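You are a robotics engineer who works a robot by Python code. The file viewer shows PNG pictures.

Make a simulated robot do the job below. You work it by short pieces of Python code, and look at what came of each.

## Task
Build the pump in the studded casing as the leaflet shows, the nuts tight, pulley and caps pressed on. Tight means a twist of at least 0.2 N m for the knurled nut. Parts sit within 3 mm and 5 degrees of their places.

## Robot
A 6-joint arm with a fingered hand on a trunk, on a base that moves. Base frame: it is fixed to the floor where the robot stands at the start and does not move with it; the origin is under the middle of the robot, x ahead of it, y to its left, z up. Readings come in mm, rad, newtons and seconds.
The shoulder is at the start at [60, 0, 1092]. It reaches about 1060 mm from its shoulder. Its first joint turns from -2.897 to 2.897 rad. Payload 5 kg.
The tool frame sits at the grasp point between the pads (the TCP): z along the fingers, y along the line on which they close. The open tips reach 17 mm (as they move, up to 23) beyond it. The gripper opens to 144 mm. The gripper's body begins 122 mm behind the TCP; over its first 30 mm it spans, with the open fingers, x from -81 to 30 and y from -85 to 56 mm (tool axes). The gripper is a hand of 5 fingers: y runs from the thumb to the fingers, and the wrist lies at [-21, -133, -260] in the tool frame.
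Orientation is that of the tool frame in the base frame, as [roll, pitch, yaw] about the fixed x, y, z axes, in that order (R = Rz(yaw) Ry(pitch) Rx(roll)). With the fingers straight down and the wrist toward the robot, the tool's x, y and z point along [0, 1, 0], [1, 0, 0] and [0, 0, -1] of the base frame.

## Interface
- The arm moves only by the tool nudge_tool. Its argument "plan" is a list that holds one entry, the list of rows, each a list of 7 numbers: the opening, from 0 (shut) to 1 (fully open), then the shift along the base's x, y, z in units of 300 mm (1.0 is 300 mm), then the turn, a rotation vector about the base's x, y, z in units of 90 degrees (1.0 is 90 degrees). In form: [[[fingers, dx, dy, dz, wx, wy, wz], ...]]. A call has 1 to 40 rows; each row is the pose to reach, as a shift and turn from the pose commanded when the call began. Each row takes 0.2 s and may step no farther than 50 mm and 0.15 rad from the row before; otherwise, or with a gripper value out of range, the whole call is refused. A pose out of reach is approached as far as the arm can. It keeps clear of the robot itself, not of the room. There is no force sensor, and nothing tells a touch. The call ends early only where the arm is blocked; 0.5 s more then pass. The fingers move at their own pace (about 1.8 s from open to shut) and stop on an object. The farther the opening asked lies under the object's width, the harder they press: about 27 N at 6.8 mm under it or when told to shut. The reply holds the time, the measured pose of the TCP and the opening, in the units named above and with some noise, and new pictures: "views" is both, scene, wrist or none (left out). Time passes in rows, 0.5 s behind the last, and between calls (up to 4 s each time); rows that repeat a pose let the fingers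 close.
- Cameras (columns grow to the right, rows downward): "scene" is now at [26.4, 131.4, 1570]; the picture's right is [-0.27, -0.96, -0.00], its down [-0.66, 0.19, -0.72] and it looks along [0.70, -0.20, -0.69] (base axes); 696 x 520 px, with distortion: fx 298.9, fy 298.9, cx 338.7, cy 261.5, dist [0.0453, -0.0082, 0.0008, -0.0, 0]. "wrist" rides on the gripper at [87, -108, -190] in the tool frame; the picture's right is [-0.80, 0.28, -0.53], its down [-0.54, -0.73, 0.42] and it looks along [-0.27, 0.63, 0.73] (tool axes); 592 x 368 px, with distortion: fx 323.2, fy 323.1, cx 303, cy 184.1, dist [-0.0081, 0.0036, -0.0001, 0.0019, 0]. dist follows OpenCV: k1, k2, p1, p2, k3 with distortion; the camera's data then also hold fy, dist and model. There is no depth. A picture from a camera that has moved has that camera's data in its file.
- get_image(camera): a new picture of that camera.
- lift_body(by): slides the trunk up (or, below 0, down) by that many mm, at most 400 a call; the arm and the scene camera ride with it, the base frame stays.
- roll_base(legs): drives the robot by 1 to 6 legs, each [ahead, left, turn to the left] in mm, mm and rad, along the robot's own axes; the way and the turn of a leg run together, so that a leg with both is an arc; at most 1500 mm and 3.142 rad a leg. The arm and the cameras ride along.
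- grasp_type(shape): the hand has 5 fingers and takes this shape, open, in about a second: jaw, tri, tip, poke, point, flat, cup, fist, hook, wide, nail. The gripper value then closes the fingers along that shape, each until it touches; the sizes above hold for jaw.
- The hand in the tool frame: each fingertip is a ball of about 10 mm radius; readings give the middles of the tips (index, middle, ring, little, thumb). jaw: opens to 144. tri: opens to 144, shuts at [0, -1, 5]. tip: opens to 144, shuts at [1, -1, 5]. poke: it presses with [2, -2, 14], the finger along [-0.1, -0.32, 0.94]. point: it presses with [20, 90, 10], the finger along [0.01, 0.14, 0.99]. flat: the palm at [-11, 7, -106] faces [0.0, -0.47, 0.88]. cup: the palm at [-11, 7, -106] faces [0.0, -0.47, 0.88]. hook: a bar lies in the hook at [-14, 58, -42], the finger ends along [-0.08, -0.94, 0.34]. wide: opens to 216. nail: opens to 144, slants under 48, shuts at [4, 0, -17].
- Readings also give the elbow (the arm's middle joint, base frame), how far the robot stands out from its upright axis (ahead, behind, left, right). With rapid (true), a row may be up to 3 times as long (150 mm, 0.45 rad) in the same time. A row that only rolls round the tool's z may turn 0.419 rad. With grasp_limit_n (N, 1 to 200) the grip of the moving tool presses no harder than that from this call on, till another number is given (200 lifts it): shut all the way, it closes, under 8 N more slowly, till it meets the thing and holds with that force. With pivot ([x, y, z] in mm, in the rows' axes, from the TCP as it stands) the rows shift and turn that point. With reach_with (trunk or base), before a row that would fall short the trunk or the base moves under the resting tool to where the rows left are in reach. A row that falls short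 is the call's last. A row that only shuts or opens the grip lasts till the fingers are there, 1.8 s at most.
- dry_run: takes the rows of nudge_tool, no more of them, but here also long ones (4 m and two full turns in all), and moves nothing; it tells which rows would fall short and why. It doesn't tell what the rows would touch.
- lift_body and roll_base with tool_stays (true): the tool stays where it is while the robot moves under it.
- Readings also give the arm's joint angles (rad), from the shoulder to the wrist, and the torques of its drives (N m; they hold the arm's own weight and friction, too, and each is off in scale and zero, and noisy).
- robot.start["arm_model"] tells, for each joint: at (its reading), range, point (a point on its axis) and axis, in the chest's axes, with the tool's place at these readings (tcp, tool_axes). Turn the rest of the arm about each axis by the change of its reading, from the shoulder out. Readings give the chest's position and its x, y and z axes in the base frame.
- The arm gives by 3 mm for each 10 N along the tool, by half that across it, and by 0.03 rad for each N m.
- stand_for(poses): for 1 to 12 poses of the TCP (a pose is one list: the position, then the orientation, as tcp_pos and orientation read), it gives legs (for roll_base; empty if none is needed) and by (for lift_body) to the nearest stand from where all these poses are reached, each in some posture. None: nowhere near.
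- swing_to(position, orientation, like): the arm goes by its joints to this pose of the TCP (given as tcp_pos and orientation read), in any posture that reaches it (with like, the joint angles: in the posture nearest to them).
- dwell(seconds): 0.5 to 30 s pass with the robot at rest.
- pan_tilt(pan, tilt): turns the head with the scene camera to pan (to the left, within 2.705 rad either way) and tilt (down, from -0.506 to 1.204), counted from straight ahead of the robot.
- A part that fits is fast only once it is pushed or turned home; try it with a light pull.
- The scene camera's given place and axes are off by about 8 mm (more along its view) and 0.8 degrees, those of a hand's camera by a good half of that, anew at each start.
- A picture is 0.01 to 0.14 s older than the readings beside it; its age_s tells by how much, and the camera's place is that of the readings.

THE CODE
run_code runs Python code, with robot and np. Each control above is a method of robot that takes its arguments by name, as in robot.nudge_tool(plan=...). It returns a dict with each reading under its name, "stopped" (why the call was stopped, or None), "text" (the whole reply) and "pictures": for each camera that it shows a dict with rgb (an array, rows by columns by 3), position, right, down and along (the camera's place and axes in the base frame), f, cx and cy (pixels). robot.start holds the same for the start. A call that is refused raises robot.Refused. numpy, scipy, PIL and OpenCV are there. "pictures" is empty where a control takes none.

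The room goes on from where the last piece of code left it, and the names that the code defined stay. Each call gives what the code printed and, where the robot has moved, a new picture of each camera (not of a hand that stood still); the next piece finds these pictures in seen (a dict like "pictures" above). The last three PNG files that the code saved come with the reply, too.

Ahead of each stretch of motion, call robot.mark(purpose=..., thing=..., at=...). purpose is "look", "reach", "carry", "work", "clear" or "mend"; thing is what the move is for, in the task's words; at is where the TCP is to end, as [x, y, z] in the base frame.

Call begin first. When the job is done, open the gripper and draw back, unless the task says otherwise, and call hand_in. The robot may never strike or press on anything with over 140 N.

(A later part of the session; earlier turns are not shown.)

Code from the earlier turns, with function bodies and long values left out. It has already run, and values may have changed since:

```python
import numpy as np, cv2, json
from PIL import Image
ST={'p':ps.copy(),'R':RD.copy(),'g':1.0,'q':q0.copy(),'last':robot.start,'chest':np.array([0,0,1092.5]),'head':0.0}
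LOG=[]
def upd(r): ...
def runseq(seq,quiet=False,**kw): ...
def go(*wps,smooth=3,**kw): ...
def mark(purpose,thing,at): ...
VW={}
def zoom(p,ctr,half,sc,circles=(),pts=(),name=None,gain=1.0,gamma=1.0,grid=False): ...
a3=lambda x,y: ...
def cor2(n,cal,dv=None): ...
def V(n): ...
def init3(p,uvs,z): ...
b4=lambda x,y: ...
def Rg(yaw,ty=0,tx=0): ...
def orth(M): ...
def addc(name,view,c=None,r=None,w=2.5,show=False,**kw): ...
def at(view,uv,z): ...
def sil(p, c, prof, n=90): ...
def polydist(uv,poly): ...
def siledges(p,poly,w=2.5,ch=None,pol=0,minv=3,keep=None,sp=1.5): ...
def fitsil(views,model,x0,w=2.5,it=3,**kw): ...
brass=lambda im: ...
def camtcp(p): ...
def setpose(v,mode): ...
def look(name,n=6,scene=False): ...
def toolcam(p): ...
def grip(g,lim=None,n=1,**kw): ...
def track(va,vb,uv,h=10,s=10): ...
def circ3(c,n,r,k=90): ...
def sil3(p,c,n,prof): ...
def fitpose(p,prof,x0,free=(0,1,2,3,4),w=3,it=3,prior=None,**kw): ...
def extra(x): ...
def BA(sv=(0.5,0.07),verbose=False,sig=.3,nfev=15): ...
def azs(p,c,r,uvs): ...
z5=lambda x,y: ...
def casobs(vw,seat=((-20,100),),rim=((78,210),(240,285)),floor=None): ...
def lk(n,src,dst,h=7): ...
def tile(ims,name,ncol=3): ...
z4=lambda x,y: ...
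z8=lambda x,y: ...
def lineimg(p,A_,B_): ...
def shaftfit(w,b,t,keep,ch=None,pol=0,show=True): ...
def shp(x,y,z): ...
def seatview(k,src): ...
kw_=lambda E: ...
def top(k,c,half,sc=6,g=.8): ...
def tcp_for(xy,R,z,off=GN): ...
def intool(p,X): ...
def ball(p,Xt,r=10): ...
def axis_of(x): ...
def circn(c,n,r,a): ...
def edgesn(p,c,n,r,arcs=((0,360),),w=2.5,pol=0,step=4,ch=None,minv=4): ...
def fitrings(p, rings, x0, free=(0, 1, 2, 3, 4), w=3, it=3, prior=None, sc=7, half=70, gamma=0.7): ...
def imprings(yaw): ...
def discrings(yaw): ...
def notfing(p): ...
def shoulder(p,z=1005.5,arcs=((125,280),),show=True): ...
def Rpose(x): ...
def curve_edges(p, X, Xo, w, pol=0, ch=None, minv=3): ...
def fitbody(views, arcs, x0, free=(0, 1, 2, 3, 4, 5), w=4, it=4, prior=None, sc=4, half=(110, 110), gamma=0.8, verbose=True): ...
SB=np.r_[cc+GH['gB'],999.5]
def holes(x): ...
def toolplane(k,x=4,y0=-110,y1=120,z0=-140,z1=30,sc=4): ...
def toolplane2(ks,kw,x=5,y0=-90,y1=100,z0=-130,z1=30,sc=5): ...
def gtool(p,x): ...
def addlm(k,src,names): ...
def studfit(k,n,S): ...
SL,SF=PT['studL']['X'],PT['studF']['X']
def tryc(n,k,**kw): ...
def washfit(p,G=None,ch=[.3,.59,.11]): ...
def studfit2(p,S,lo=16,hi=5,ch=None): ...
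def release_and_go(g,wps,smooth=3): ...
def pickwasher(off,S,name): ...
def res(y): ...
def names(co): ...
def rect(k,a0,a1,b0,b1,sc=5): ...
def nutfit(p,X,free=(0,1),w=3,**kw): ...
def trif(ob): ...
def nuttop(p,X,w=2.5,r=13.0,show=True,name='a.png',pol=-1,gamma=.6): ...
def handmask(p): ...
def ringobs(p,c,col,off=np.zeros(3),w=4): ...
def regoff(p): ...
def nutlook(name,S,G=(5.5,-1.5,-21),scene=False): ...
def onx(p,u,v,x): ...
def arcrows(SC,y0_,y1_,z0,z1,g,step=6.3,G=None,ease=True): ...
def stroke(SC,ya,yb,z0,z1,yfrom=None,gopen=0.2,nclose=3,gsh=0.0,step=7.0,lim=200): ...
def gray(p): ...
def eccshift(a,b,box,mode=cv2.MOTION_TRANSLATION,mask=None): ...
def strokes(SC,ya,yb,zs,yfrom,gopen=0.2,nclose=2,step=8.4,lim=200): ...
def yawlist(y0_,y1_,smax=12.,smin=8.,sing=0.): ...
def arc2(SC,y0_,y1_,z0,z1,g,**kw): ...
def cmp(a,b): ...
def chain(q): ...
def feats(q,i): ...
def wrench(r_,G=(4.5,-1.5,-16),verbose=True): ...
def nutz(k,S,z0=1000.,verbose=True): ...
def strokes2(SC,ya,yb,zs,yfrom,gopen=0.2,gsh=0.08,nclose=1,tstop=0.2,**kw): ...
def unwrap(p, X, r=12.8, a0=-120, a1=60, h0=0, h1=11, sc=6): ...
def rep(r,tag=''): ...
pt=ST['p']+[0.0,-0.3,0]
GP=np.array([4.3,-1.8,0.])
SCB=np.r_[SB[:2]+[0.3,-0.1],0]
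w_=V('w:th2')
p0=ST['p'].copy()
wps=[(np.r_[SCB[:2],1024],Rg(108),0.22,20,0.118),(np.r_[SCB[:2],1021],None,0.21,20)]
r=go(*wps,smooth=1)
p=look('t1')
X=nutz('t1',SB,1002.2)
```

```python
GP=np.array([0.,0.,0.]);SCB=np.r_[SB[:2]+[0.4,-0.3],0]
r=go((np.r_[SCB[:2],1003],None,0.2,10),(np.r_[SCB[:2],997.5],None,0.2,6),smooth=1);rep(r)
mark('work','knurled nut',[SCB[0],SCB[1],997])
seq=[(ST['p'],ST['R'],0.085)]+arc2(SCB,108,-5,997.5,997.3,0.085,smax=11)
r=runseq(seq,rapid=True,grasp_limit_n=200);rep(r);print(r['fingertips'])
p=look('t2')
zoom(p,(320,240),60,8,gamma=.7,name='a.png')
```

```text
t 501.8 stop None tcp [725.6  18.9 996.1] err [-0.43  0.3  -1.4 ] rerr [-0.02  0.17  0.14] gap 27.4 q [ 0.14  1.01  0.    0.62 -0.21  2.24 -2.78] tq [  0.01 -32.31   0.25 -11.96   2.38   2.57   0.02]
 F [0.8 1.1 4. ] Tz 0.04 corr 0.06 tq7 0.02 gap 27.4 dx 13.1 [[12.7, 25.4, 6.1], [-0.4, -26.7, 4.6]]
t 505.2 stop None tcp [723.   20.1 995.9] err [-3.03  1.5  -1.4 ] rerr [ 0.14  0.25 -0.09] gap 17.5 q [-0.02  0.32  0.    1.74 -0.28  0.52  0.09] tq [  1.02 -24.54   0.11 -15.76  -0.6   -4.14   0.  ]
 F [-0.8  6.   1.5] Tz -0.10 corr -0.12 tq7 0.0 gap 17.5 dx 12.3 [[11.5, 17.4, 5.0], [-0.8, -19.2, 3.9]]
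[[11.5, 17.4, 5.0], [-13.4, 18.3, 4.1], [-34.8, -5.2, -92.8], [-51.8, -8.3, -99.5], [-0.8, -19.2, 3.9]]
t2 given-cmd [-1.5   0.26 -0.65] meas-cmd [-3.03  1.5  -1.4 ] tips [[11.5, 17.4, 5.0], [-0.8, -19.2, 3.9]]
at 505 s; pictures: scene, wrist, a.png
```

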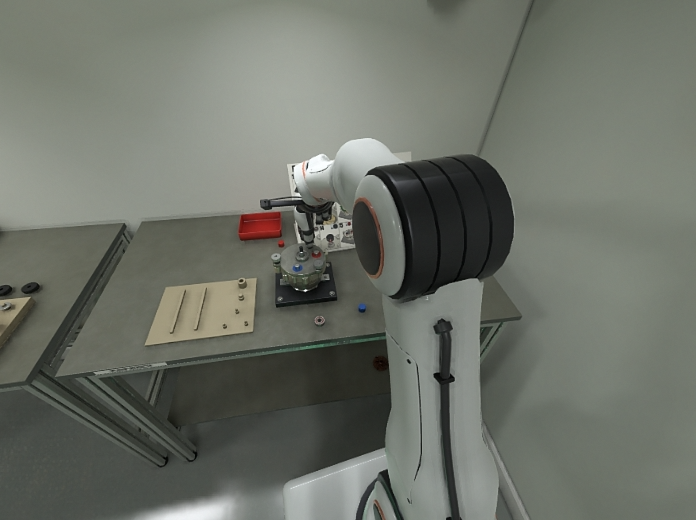

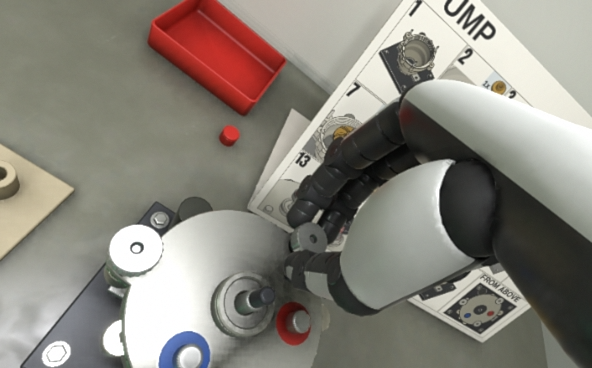

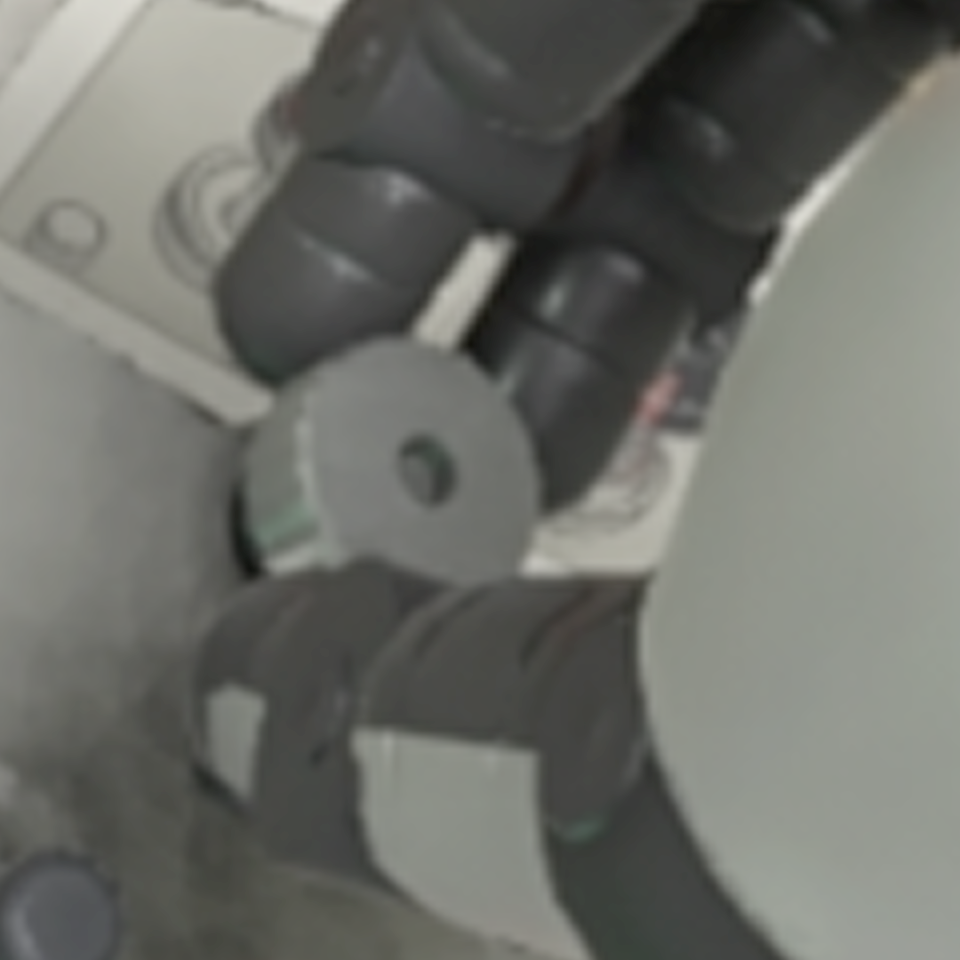

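```python
GP=np.array([0.,1.7,0.])
r=runseq(arc2(SCB,-5,-122,997.3,997.0,0.085,smax=11),rapid=True);rep(r);print(r['fingertips'])
p=look('t3');X=nutz('t3',SB,1001.8);print(intool(p,X),regoff(p))
zoom(p,(320,240),60,8,gamma=.7,name='a.png')
```

```text
t 508.1 stop None tcp [727.3  20.1 997.1] err [0.37 0.05 0.1 ] rerr [ 0.12  0.13 -0.26] gap 17.4 q [-0.2   1.01  0.    0.62 -1.49  2.52  1.25] tq [  0.71 -32.73   0.03 -12.06  -2.39  -0.75   0.04]
 F [-0.2  1.7  6.4] Tz 0.11 corr 0.11 tq7 0.04 gap 17.4 dx 12.9 [[12.3, 17.5, 5.4], [-0.6, -19.2, 3.6]]
[[12.3, 17.5, 5.4], [-12.4, 17.6, 5.9], [-34.8, -5.2, -92.8], [-51.8, -8.3, -99.5], [-0.6, -19.2, 3.6]]
t3 given-cmd [ 0.24  0.44 -0.53] meas-cmd [0.37 0.05 0.1 ] tips [[12.3, 17.5, 5.4], [-0.6, -19.2, 3.6]]
t3 [1000.61   11.8     0.01   -0.04] 18 0.25 tcpz 996.9
[-0.58  1.95 -3.73] None
at 508 s; pictures: scene, wrist, a.png
```

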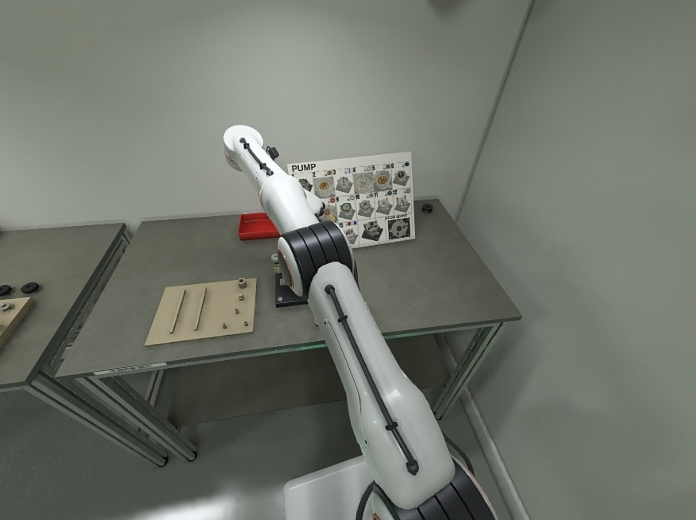

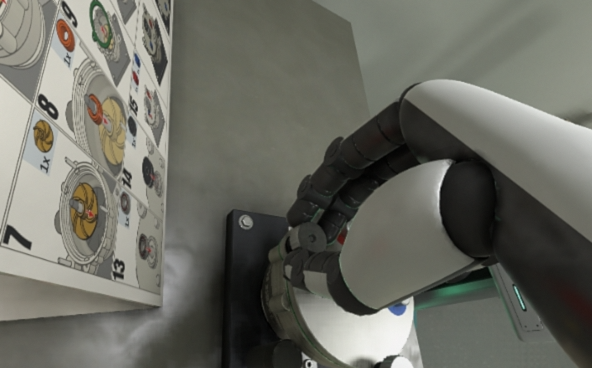

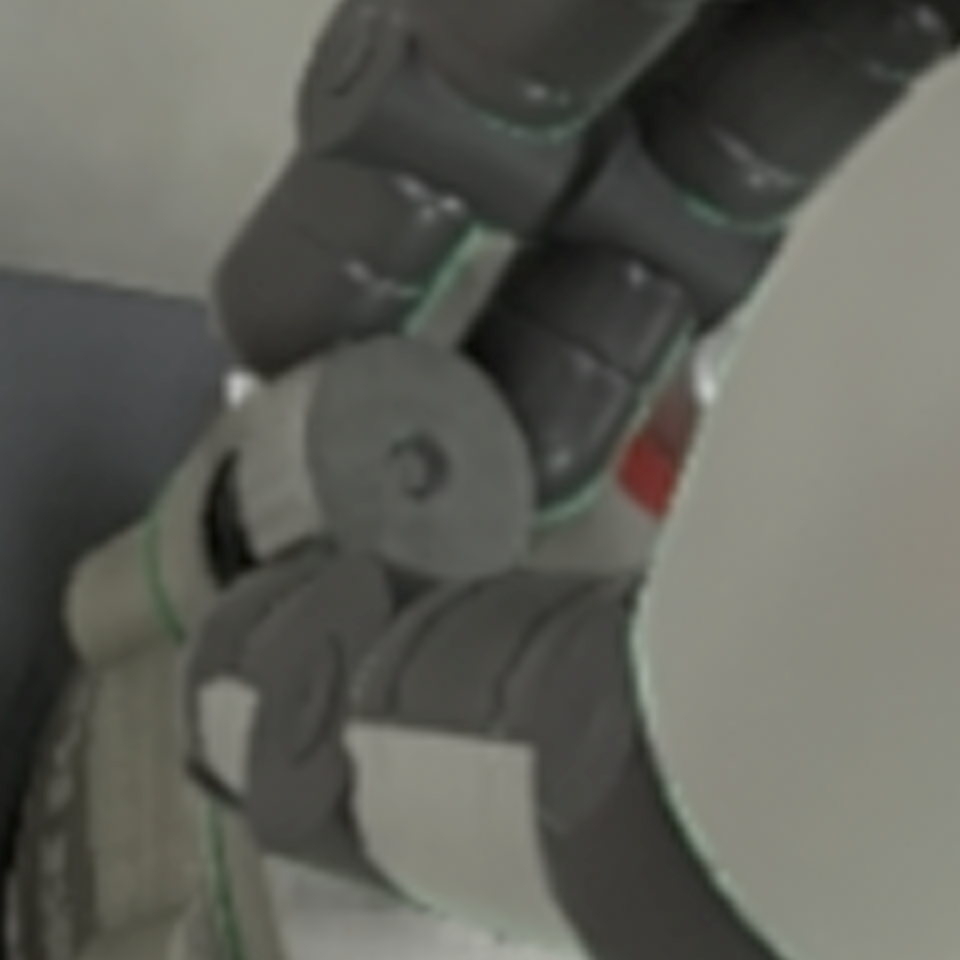

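```python
def strokes3(SC,ya,yb,zs,yfrom,gopen=0.2,gsh=0.085,sing=0,base=None):
    out=[]
    for z in zs:
        seq=[(ST['p'],ST['R'],gopen)]+arc2(SC,yfrom,ya,ST['p'][2],z+0.3,gopen,smax=13,sing=sing)
        r=runseq(seq,quiet=True,grasp_limit_n=200,rapid=True)
        if r['stopped']:break
        seq=[(seq[-1][0],seq[-1][1],gsh)]+arc2(SC,ya,yb,z+0.3,z,gsh,smax=12,sing=sing)
        r=runseq(seq,quiet=True,rapid=True);yfrom=yb
        print(r['time'],'err',(np.array(r['tcp_pos'])-ST['p']).round(1),r['joint torques'],end=' ');tz=rep(r);out.append(tz)
        if r['stopped'] or (base is not None and tz>base+0.15) or r['finger_gap']<14 or r['tcp_pos'][2]-ST['p'][2]>3:break
    return r
r=strokes3(SCB,108,-122,[997,996.8,996.6,996.5],-122,base=0.11)
p=look('t4');zoom(p,(320,240),60,8,gamma=.7,name='a.png')
```

```text
519.2 err [-0.6 -0.5 -0.4] [0.21, -32.69, 0.19, -12.36, -2.12, -0.64, -0.02]  F [-0.7  0.8  6.3] Tz 0.09 corr 0.08 tq7 -0.02 gap 17.8 dx 12.9 [[13.0, 18.8, 5.1], [0.1, -17.7, 4.3]]
530.5 err [1.1 0.1 0. ] [0.03, -33.15, 0.12, -12.63, -2.08, -0.82, 0.07]  F [ 0.8 -0.7  6.3] Tz 0.16 corr 0.17 tq7 0.07 gap 18.6 dx 13.6 [[13.3, 17.8, 4.7], [-0.3, -19.4, 3.7]]
541.5 err [ 0.5 -0.  -0.3] [-0.58, -32.81, 0.16, -12.56, -1.83, -0.73, -0.02]  F [ 0.2 -1.3  6.9] Tz 0.11 corr 0.11 tq7 -0.02 gap 16.4 dx 12.2 [[13.4, 17.7, 5.4], [1.2, -18.9, 4.2]]
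552.7 err [-1.3  3.6 11.2] [2.2, -21.06, 0.46, -7.97, -1.44, -2.12, 0.15]  F [11.5 -3.5 25.7] Tz 0.14 corr 0.35 tq7 0.15 gap 14.6 dx 11.7 [[12.5, 14.0, 4.6], [0.8, -6.3, 0.1]]
t4 given-cmd [-3.58  2.94 11.87] meas-cmd [-1.33  3.55 11.2 ] tips [[12.5, 14.0, 4.6], [0.8, -6.3, 0.1]]
at 553 s; pictures: scene, wrist, a.png
```

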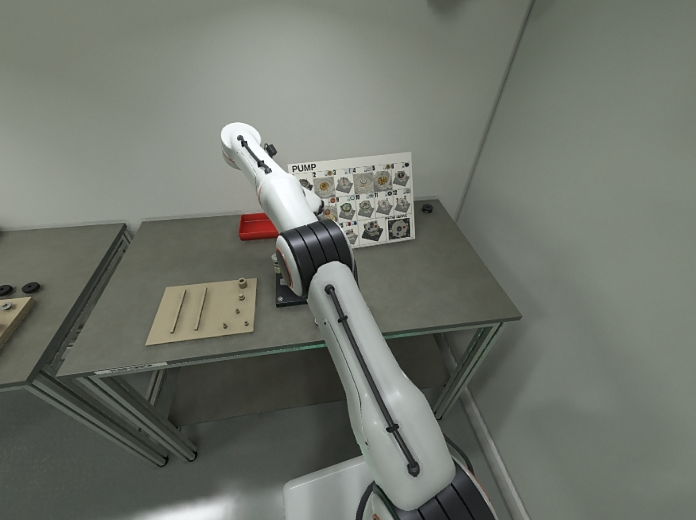

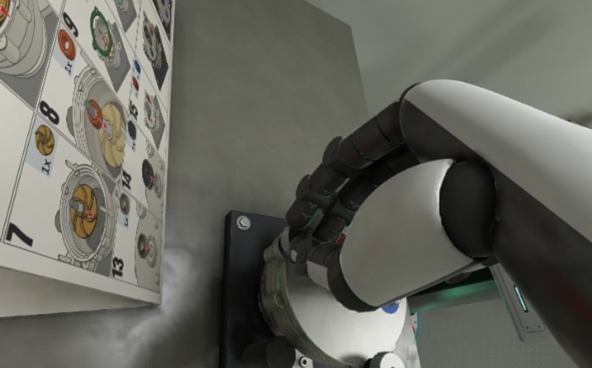

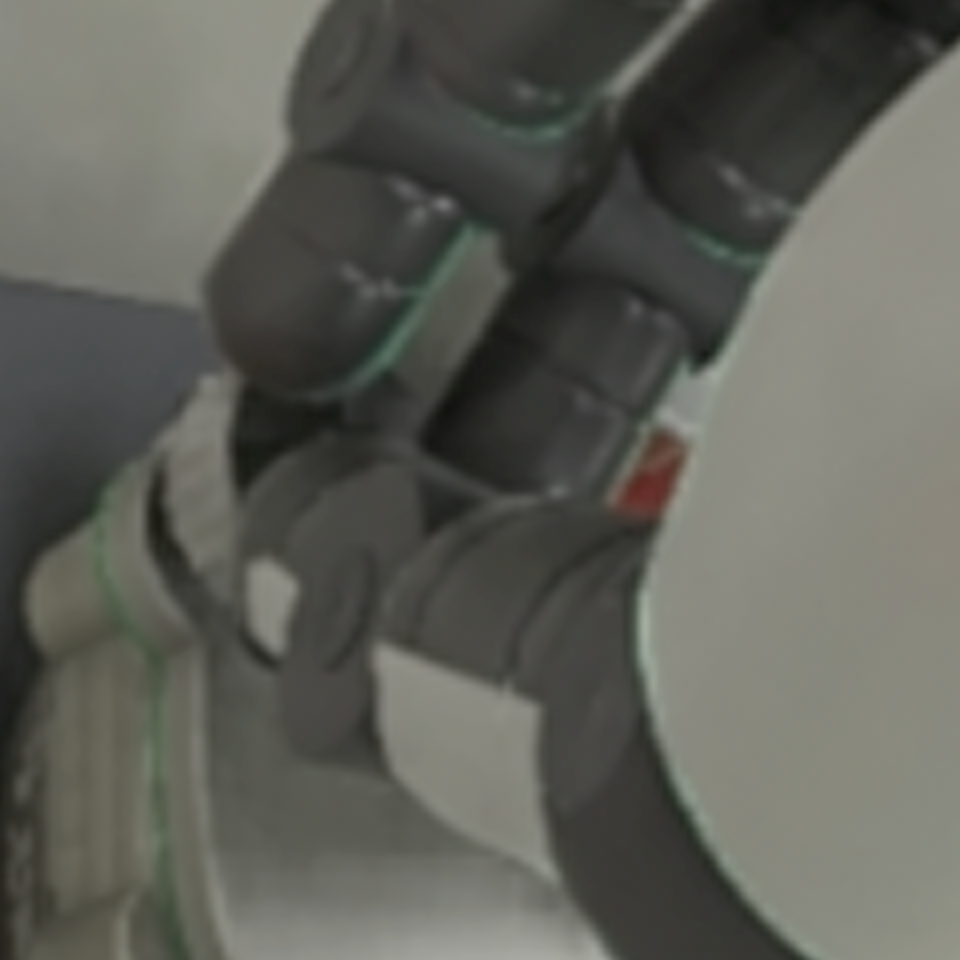

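```python
mark('mend','knurled nut',[SCB[0],SCB[1],997])
p1=ST['p']+[0,0,12]
seq=[(ST['p']+[0,0,6],ST['R'],0.085),(p1,ST['R'],0.085),(p1,ST['R'],0.2)]+arc2(SCB,-122,60,p1[2],1000,0.2,smax=13)
r=runseq(seq,grasp_limit_n=200,rapid=True);rep(r)
p=look('t5',n=12);X=nutz('t5',SB,999);print(intool(p,X),regoff(p))
zoom(p,(320,240),60,8,gamma=.7,name='a.png',circles=[(X,12.3)])
o=regoff(p)
ims=[zoom(p,S_+o,32,9,circles=[(np.r_[S_[:2],z_]+o,12.3)],gamma=.9) for S_,z_ in ((SF,998.5),(SB,999),(SL,1002.3))]
Image.fromarray(np.hstack(ims)).save('b.png')
```

```text
t 557.8 stop None tcp [ 725.1   16.6 1000.1] err [-0.08 -0.53  0.1 ] rerr [ 0.01 -0.27  0.12] gap 28.3 q [ 0.18  0.57  0.    1.35  0.35  1.27 -1.88] tq [  0.61 -27.48   0.17 -13.59   2.26   0.93   0.03]
 F [ 0.2 -0.7 -0.1] Tz 0.03 corr 0.04 tq7 0.03 gap 28.3 dx 13.1 [[12.9, 23.8, 5.7], [-0.2, -25.8, 3.3]]
t5 given-cmd [ 0.    0.44 -0.27] meas-cmd [-0.08 -0.53  0.1 ] tips [[12.9, 23.8, 5.7], [-0.2, -25.8, 3.3]]
t5 [999.95  12.35   0.    -0.83] 46 0.14 tcpz 1000.0
[0.25 1.81 0.02] [0.2  0.65 0.  ]
at 558 s; pictures: scene, wrist, a.png, b.png
```

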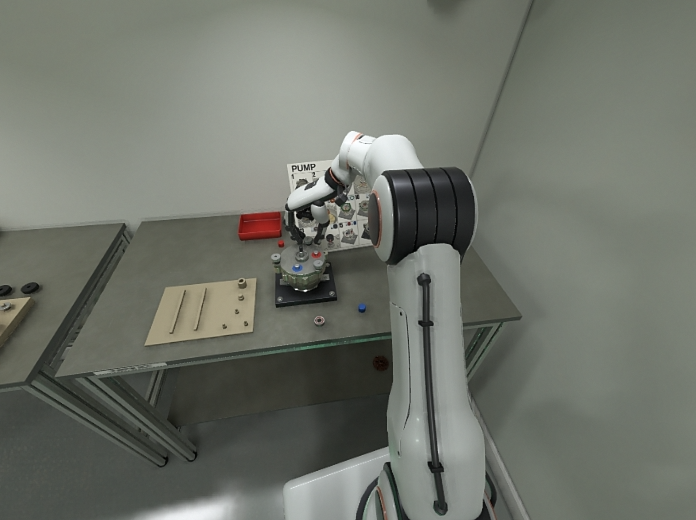

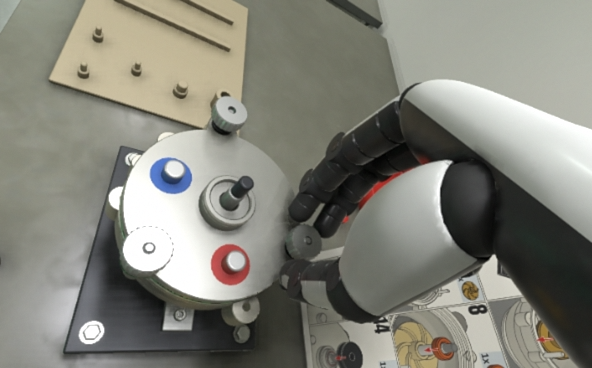

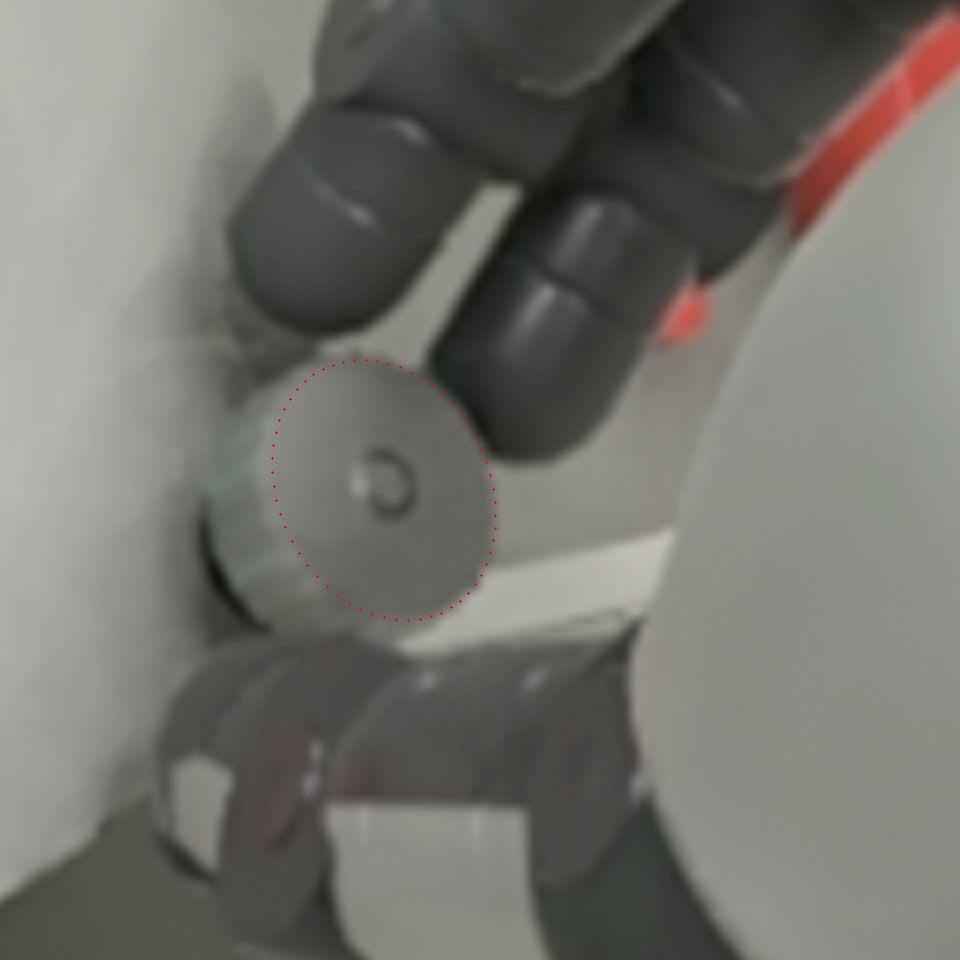

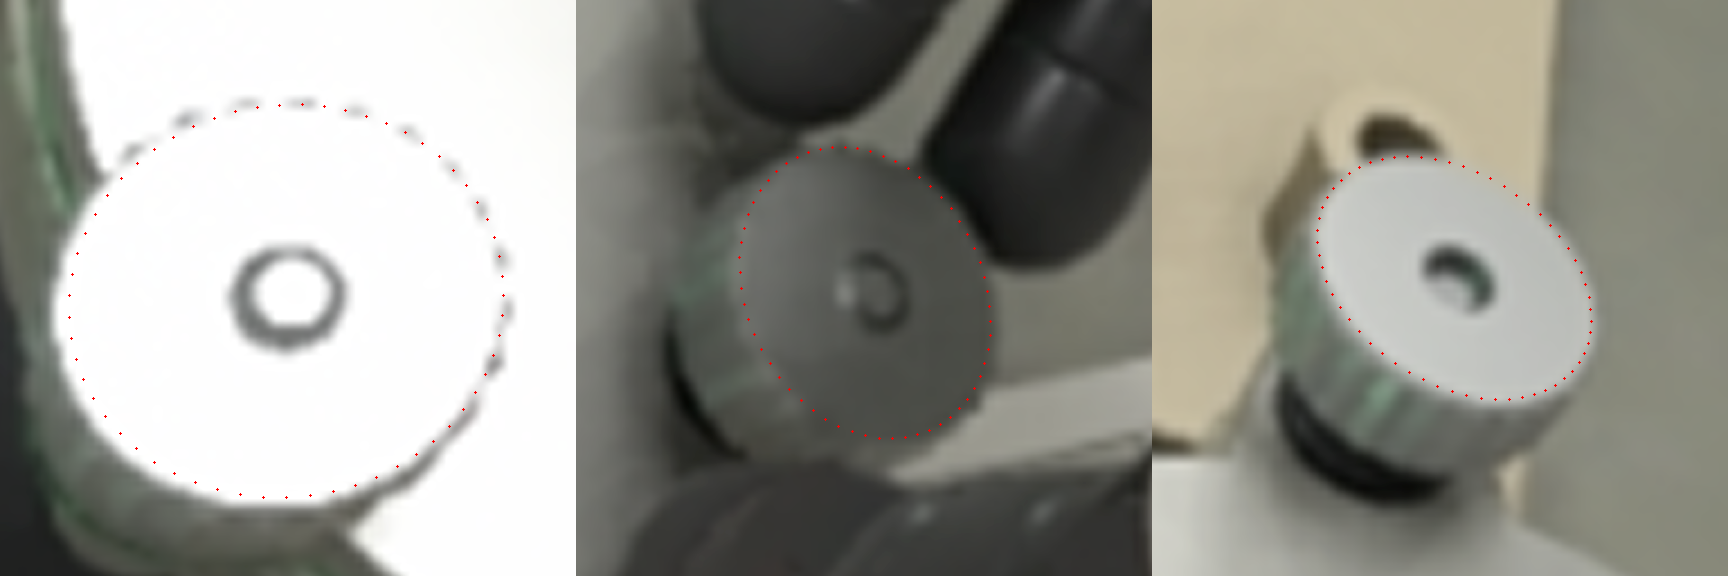

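```python
z=995.5
mark('work','knurled nut',[SCB[0],SCB[1],z])
r=go((np.r_[ST['p'][:2],z],None,0.2,3),smooth=1);rep(r,'open')
def turn_watch(SC,y0_,ys,z,g,first=True,tstop=0.33,name=None,**kw):
    y_=y0_
    for i,y1_ in enumerate(ys):
        seq=([(ST['p'],ST['R'],g)] if first and i==0 else [])+arc2(SC,y_,y1_,z,z,g,**kw)
        r=runseq(seq,quiet=True,rapid=True);y_=y1_;e=np.array(r['tcp_pos'])-ST['p'];print('err',e.round(1),end=' ');t_=rep(r,y_)
        if name: look(name+'_%d'%i)
        if r['stopped'] or e[2]>2.2 or t_>tstop: break
    return y_,r
y_,r=turn_watch(SCB,60,[20,-20,-60,-95],z,0.095,smax=11)
p=look('t6');zoom(p,(320,240),60,8,gamma=.7,name='a.png')
```

```text
t 558.4 stop None tcp [724.1  17.1 996.1] err [-1.08 -0.03  0.6 ] rerr [ 0.05 -0.1   0.06] gap 28.3 q [ 0.18  0.58  0.    1.36  0.35  1.26 -1.88] tq [  0.61 -28.2    0.28 -13.03   2.36   0.78   0.  ]
open F [-0.2 -0.3  0.4] Tz 0.03 corr 0.02 tq7 0.0 gap 28.3 dx 13.1 [[12.9, 23.8, 5.7], [-0.2, -25.8, 3.3]]
err [ 1.2 -0.  14.8] 20 F [ 2.4 -5.2 17.8] Tz 0.00 corr 0.05 tq7 -0.26 gap 9.8 dx 12.2 [[11.5, 14.8, 6.1], [-0.7, -16.3, 4.0]]
t6 given-cmd [ 1.48 -1.19 14.67] meas-cmd [ 1.17 -0.02 14.8 ] tips [[11.5, 14.8, 6.1], [-0.7, -16.3, 4.0]]
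at 561 s; pictures: scene, wrist, a.png
```

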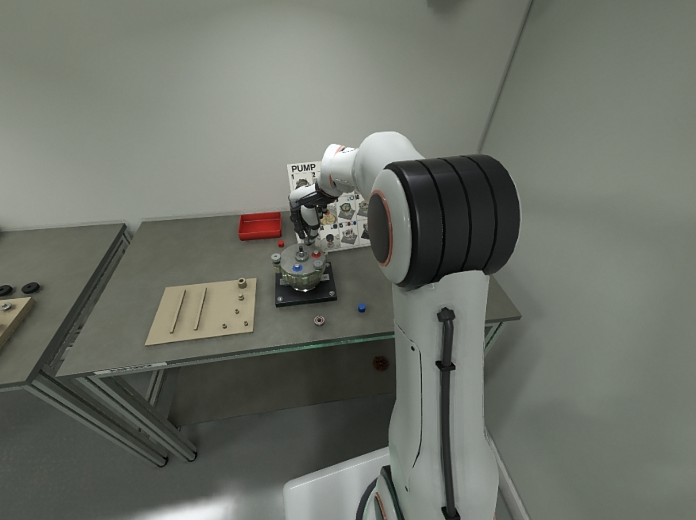

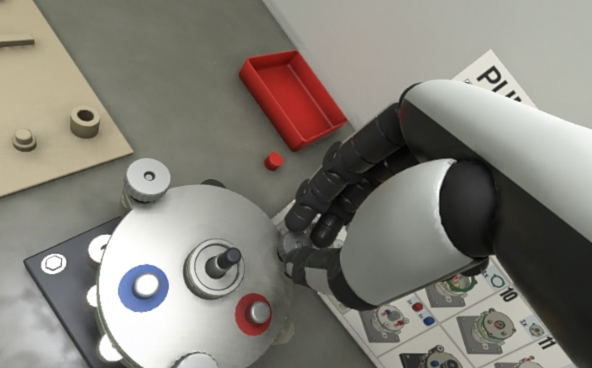

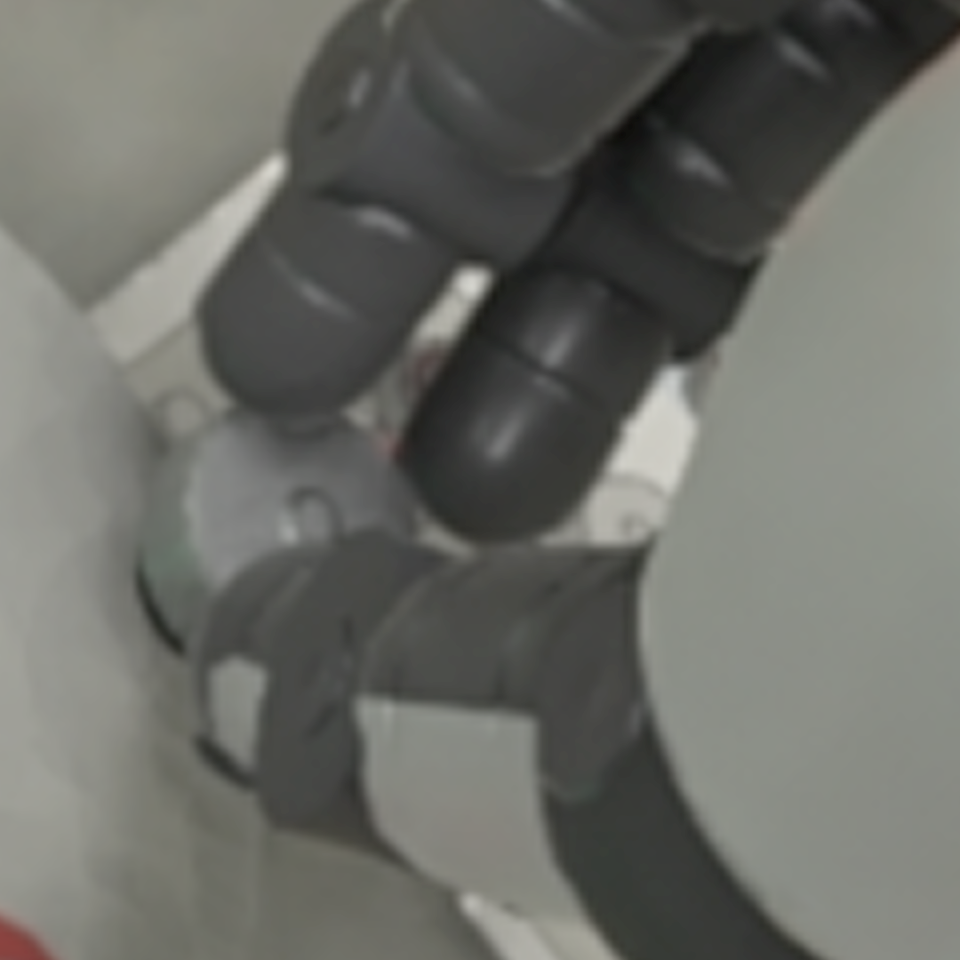

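```python
def zs(k,c,half=11,sc=20):
    im=zoom(V('w:'+k),c,half,sc,grid=True).astype(float);g_=im[60:,60:];lo,hi=np.percentile(g_,1),np.percentile(g_,99.5);return np.clip((im-lo)/(hi-lo+1)*255,0,255).astype(np.uint8)
ims=[zs('n13',(320,233)),zs('n15',(320,233)),zs('n17',(320,233)),zs('n18',(321,233)),zs('t2',(313,238)),zs('t3',(312,238)),zs('t5',(308,240)),zs('t6',(299,244))]
Image.fromarray(np.vstack([np.hstack(ims[:4]),np.hstack(ims[4:])])).save('a.png')
print(LOG[-1]['text'])
```

```text
time: 561.0
tcp_pos: [725.6, 18.0, 1010.3]
orientation: [3.129, 0.003, 1.917]
finger_gap: 9.8
shape: tri
fingertips: [[11.5, 14.8, 6.1], [-11.6, 14.6, 6.1], [-34.9, -9.5, -84.5], [-52.5, -11.2, -92.0], [-0.7, -16.3, 4.0]]
joint angles: [0.089, 0.353, 0.0, 1.663, 0.328, 0.66, -0.953]
joint torques: [-0.24, -10.28, 0.22, -4.34, -0.7, 0.49, -0.26]
elbow: [216.5, -15.0, 1411.5]
joints allow a turn about the tool's z of: [0.175, -1.571]
trunk travel left (down, up): [-501.0, 89.0]
robot x, y, heading: [-2.9, 1.3, -0.003]
stands out: [800.0, 319.0, 319.0, 319.0]
chest position: [-0.8, 0.7, 1092.3]
chest axes: [[1.0, 0.0, 0.0002], [0.0, 1.0, -0.0002], [-0.0002, 0.0002, 1.0]]
head pan, tilt: [-0.274, 0.761]
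at 561 s; pictures: a.png
```

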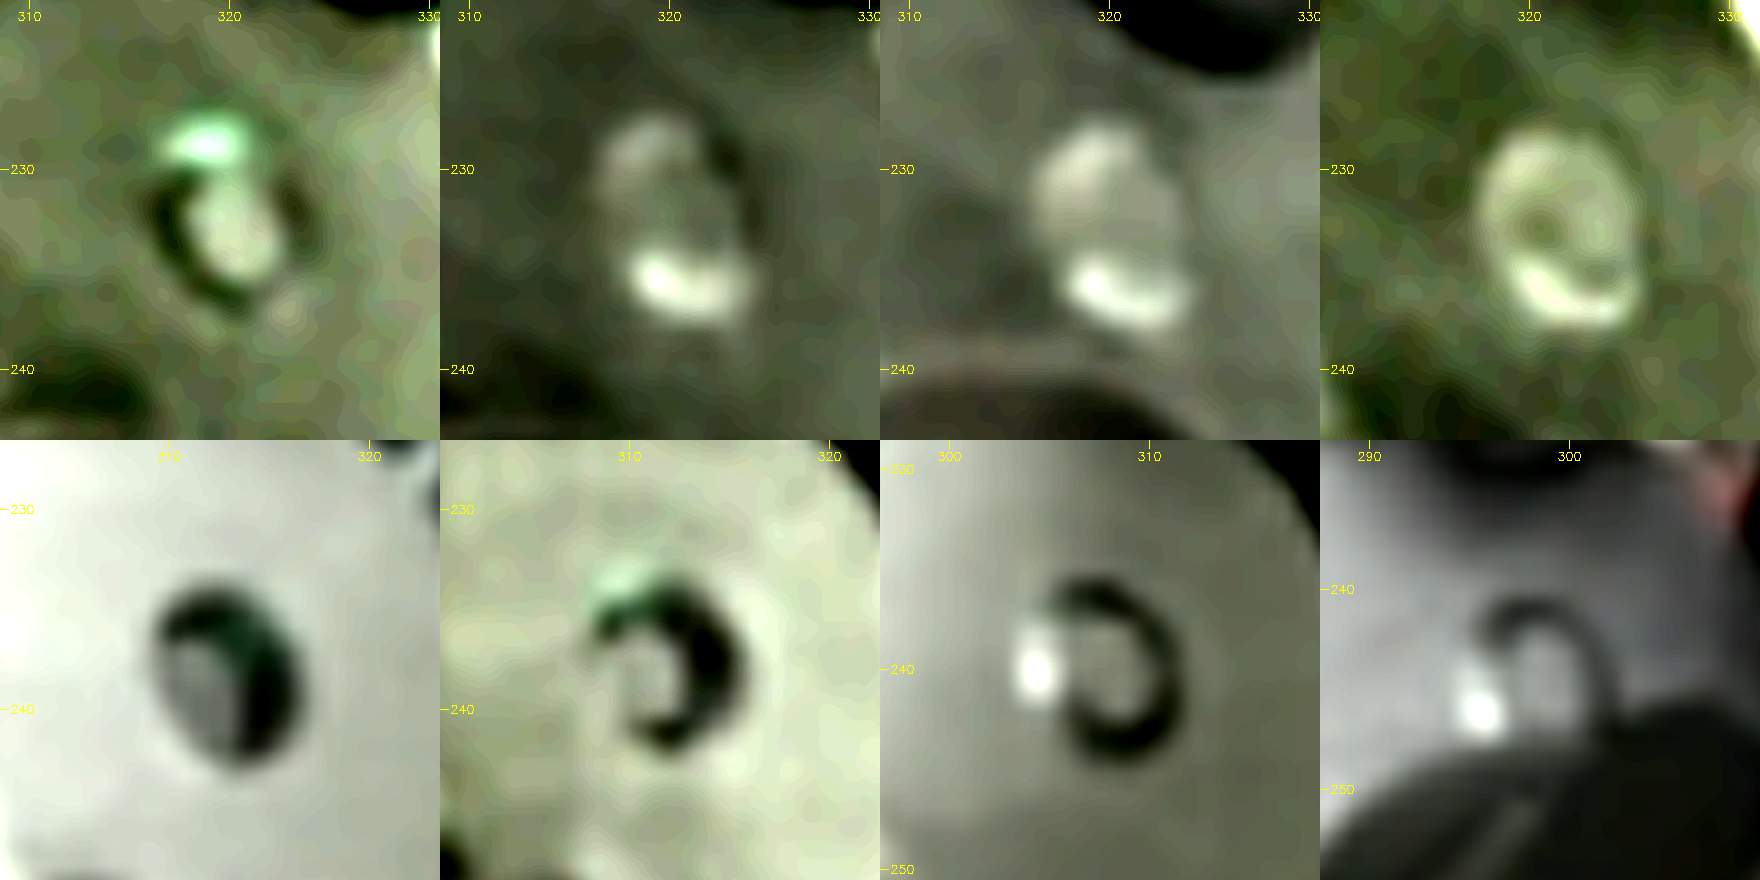

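```python
mark('mend','knurled nut',[SCB[0],SCB[1],976.5])
r=go((ST['p']+[0,0,18],None,None,9),(np.r_[SCB[:2],1036],Rg(55),0.2,14),smooth=2,grasp_limit_n=200)
r=robot.grasp_type(shape='nail');upd(r);LOG.append(r);ST['g']=1.0
GP=np.array([3.6,-1.9,0.]);SCB=np.r_[SB[:2]+[0.3,-0.1],0]
R_=Rg(108);pB=SCB-R_@GP
wps=[(np.r_[pB[:2],1024],R_,0.22,20,0.118),(np.r_[pB[:2],990],None,0.21,14),(np.r_[pB[:2],976.3],None,0.2,7)]
r=go(*wps,smooth=1);rep(r,'open')
mark('work','knurled nut',[SCB[0],SCB[1],976])
r=runseq([(ST['p'],ST['R'],0.08)]+arc2(SCB,108,28,976.3,976.0,0.08,smax=11),rapid=True);rep(r)
p,X=nutlook('k7',SB,G=(3.6,-1.9,-23.5));nutz('k7',SB,999.6)
```

```text
t 563.3 stop None tcp [ 726.3   17.7 1035.9] err [ 0.27 -0.9  -0.1 ] rerr [ 0.22 -0.15 -0.16] gap 29.2 q [ 0.17  0.52  0.    1.35  0.33  1.25 -1.75] tq [  0.38 -26.89   0.25 -13.87   2.27   0.61   0.07]
t 567.4 stop None tcp [729.   21.6 975.7] err [ 0.23 -0.12 -0.6 ] rerr [-0.1   0.03 -0.32] gap 28.9 q [ 0.13  1.02  0.    0.65 -0.17  2.17 -2.76] tq [  0.95 -32.27   0.35 -11.74   2.37   2.58  -0.01]
open F [1.5 0.2 3.2] Tz -0.01 corr 0.02 tq7 -0.01 gap 28.9 dx 0.2 [[3.5, 26.5, -15.9], [3.3, -25.6, -17.1]]
t 570.3 stop None tcp [727.9  16.6 975.7] err [-1.4   0.08 -0.3 ] rerr [-0.04  0.08 -0.37] gap 14.1 q [ 0.11  0.43  0.    1.63  0.44  0.72 -1.22] tq [  0.6  -24.44   0.03 -12.84   0.68  -1.82  -0.09]
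 F [-2.2  2.1  4.3] Tz 0.00 corr -0.04 tq7 -0.09 gap 14.1 dx 2.3 [[4.6, 14.2, -16.8], [2.3, -20.2, -17.9]]
k7 given-cmd [0.47 0.76 0.57] meas-cmd [-1.4   0.08 -0.3 ] tips [[4.6, 14.2, -16.8], [2.3, -20.2, -17.9]]
nut [724.16  18.95 999.54] tool [  4.08  -3.11 -23.5 ] 31 0.39
off [-0.46 -0.43  0.  ] nut-stud [-1.01  0.47  0.04]
k7 [1000.06   12.96    0.      0.02] 28 0.22 tcpz 976.0
at 570 s; pictures: scene, wrist, b.png
```

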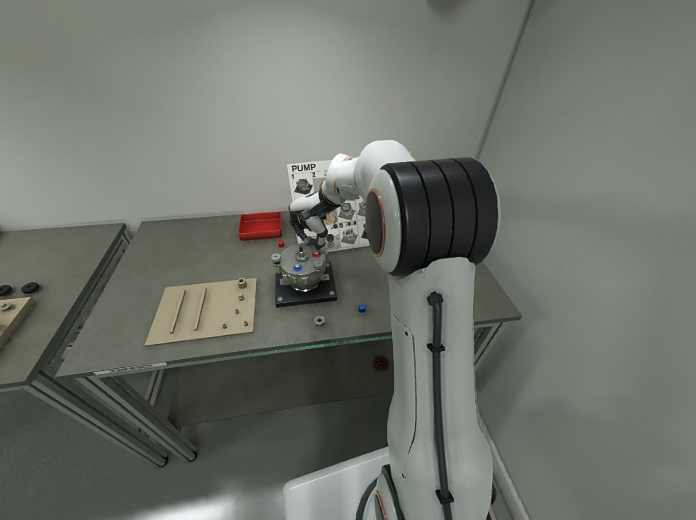

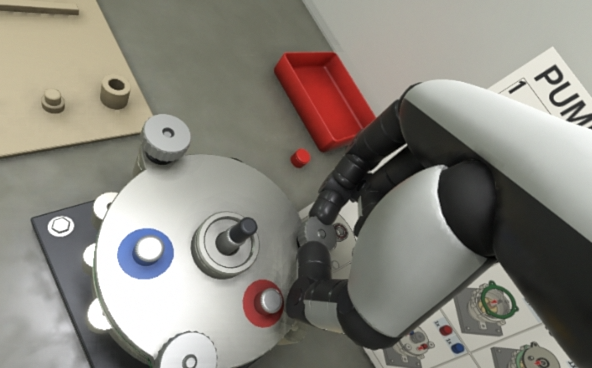

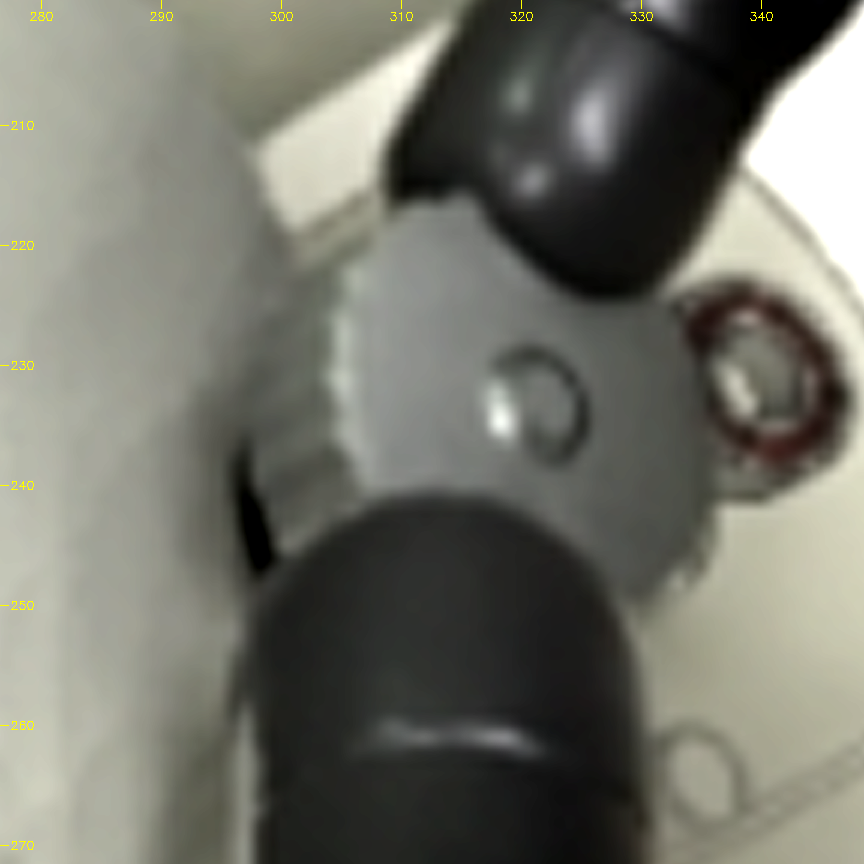

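```python
def strokes4(SC,ya,yb,zs,yfrom,gopen=0.19,gsh=0.075,sing=0,tstop=0.12,smax=12):
    for z in zs:
        seq=[(ST['p'],ST['R'],gopen)]+arc2(SC,yfrom,ya,ST['p'][2],z+0.2,gopen,smax=smax,sing=sing)
        seq+=[(seq[-1][0],seq[-1][1],gsh)]+arc2(SC,ya,yb,z+0.2,z,gsh,smax=smax-1,sing=sing)
        r=runseq(seq,quiet=True,grasp_limit_n=200,rapid=True);yfrom=yb;e=np.array(r['tcp_pos'])-ST['p']
        print(r['time'],'err',e.round(1),end=' ');tz=rep(r);t_=np.array(r['fingertips'])
        if r['stopped'] or tz>tstop or t_[0,0]-t_[4,0]>4.5 or e[2]>2.2:break
    return r
r=strokes4(SCB,108,28,[975.6,975.4,975.2],28)
p,X=nutlook('k8',SB,G=(3.6,-1.9,-23.8))
```

```text
575.6 err [-0.4 -0.3 -0.9]  F [ 0.1 -1.2 -1.7] Tz -0.01 corr -0.01 tq7 0.0 gap 18.7 dx 2.8 [[4.9, 18.2, -16.5], [2.1, -22.7, -18.6]]
581.3 err [-0.4  0.6 -0.5]  F [-0.5 -1.1  1. ] Tz 0.14 corr 0.13 tq7 0.07 gap 12.4 dx 4.0 [[5.1, 14.5, -15.5], [1.1, -20.1, -18.2]]
k8 given-cmd [-0.33  1.55  0.52] meas-cmd [-0.4   0.58 -0.5 ] tips [[5.1, 14.5, -15.5], [1.1, -20.1, -18.2]]
nut [725.4   19.49 999.15] tool [  3.78  -2.14 -23.8 ] 32 0.24
off [ 0.08 -0.45  0.  ] nut-stud [-0.31  1.04 -0.35]
at 581 s; pictures: scene, wrist, b.png
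```

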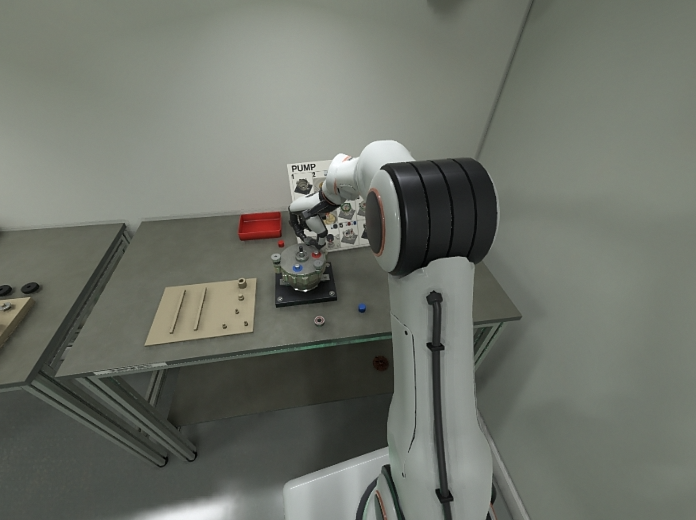

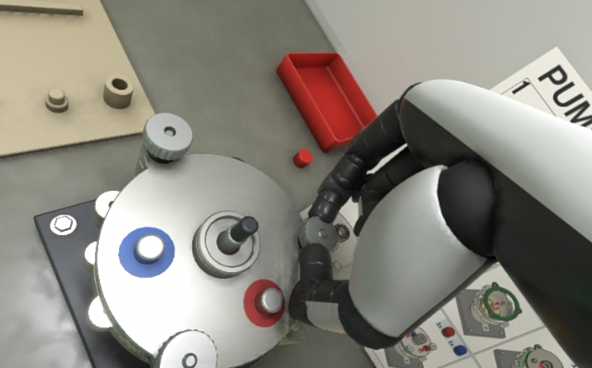

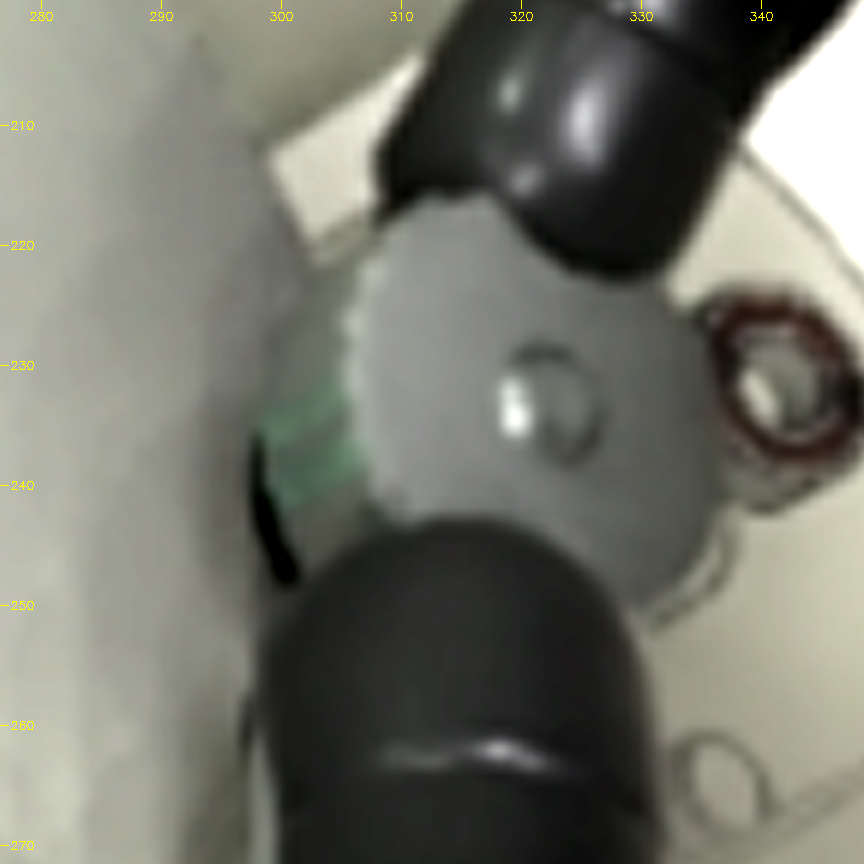

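```python
z=974.6
seq=[(ST['p'],ST['R'],0.19)]+arc2(SCB,28,72,ST['p'][2],z,0.19,smax=12)
r=runseq(seq,quiet=True,grasp_limit_n=200,rapid=True);print((np.array(r['tcp_pos'])-ST['p']).round(1),end=' ');rep(r,'open')
r=runseq([(ST['p'],ST['R'],0.04)]*2,quiet=True,grasp_limit_n=18);e=np.array(r['tcp_pos'])-ST['p'];print(e.round(1),end=' ');rep(r,'shut');look('k9')
ks=['k9']
if e[2]<2:
    y_,r=turn_watch(SCB,72,[62,52,42,32],z,0.04,first=False,tstop=0.36,name='k9',smax=11)
    ks+=[k for k in ['k9_0','k9_1','k9_2','k9_3'] if k in VW]
def knurlstrip(ks,G=(3.6,-1.9,-24.3)):
    ims=[np.clip((zoom(V('w:'+k),(316,236),26,8).astype(float)-25)*2.0,0,255).astype(np.uint8) for k in ks]
    Image.fromarray(np.hstack(ims)).save('b.png')
knurlstrip(ks)
```

```text
[-0.8 -0.1 -0.1] open F [ 0.2 -0.   0.3] Tz 0.06 corr 0.07 tq7 0.06 gap 28.2 dx 1.0 [[3.9, 24.6, -15.6], [2.9, -24.7, -17.7]]
[-0.3 -0.7 -1.1] shut F [ 0.8  2.5 -1.1] Tz -0.01 corr 0.00 tq7 0.08 gap 21.6 dx 0.4 [[3.5, 19.1, -16.6], [3.1, -21.5, -18.1]]
k9 given-cmd [ 0.06 -1.   -0.16] meas-cmd [-0.34 -0.7  -1.1 ] tips [[3.5, 19.1, -16.6], [3.1, -21.5, -18.1]]
err [-0.8 -0.6 -0.9] 62 F [-0.8  2.8 -0.6] Tz 0.14 corr 0.13 tq7 0.14 gap 21.6 dx 3.0 [[3.5, 19.1, -16.6], [0.5, -21.5, -18.1]]
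k9_0 given-cmd [-1.61 -0.6  -0.38] meas-cmd [-0.8  -0.59 -0.9 ] tips [[3.5, 19.1, -16.6], [0.5, -21.5, -18.1]]
err [-0.6 -0.4 -0.9] 52 F [-1.6  3.5 -0.8] Tz 0.12 corr 0.09 tq7 0.11 gap 21.3 dx 1.4 [[3.5, 19.1, -16.6], [2.1, -22.4, -18.0]]
k9_1 given-cmd [-0.93 -0.72 -0.21] meas-cmd [-0.64 -0.39 -0.9 ] tips [[3.5, 19.1, -16.6], [2.1, -22.4, -18.0]]
err [-0.5  1.3 -0.7] 42 F [-0.9  3.6 -1.6] Tz 0.15 corr 0.14 tq7 0.18 gap 21.2 dx 2.5 [[3.5, 19.1, -16.6], [1.0, -21.8, -18.3]]
k9_2 given-cmd [ 0.73 -0.28 -0.32] meas-cmd [-0.55  1.3  -0.7 ] tips [[3.5, 19.1, -16.6], [1.0, -21.8, -18.3]]
err [-1.2  0.2 -0.5] 32 F [ 0.3  2.8 -1.9] Tz 0.21 corr 0.22 tq7 0.27 gap 21.6 dx 1.4 [[3.5, 19.1, -16.6], [2.1, -22.0, -19.6]]
k9_3 given-cmd [ 0.36 -1.1  -0.85] meas-cmd [-1.25  0.24 -0.5 ] tips [[3.5, 19.1, -16.6], [2.1, -22.0, -19.6]]
at 588 s; pictures: scene, wrist
```

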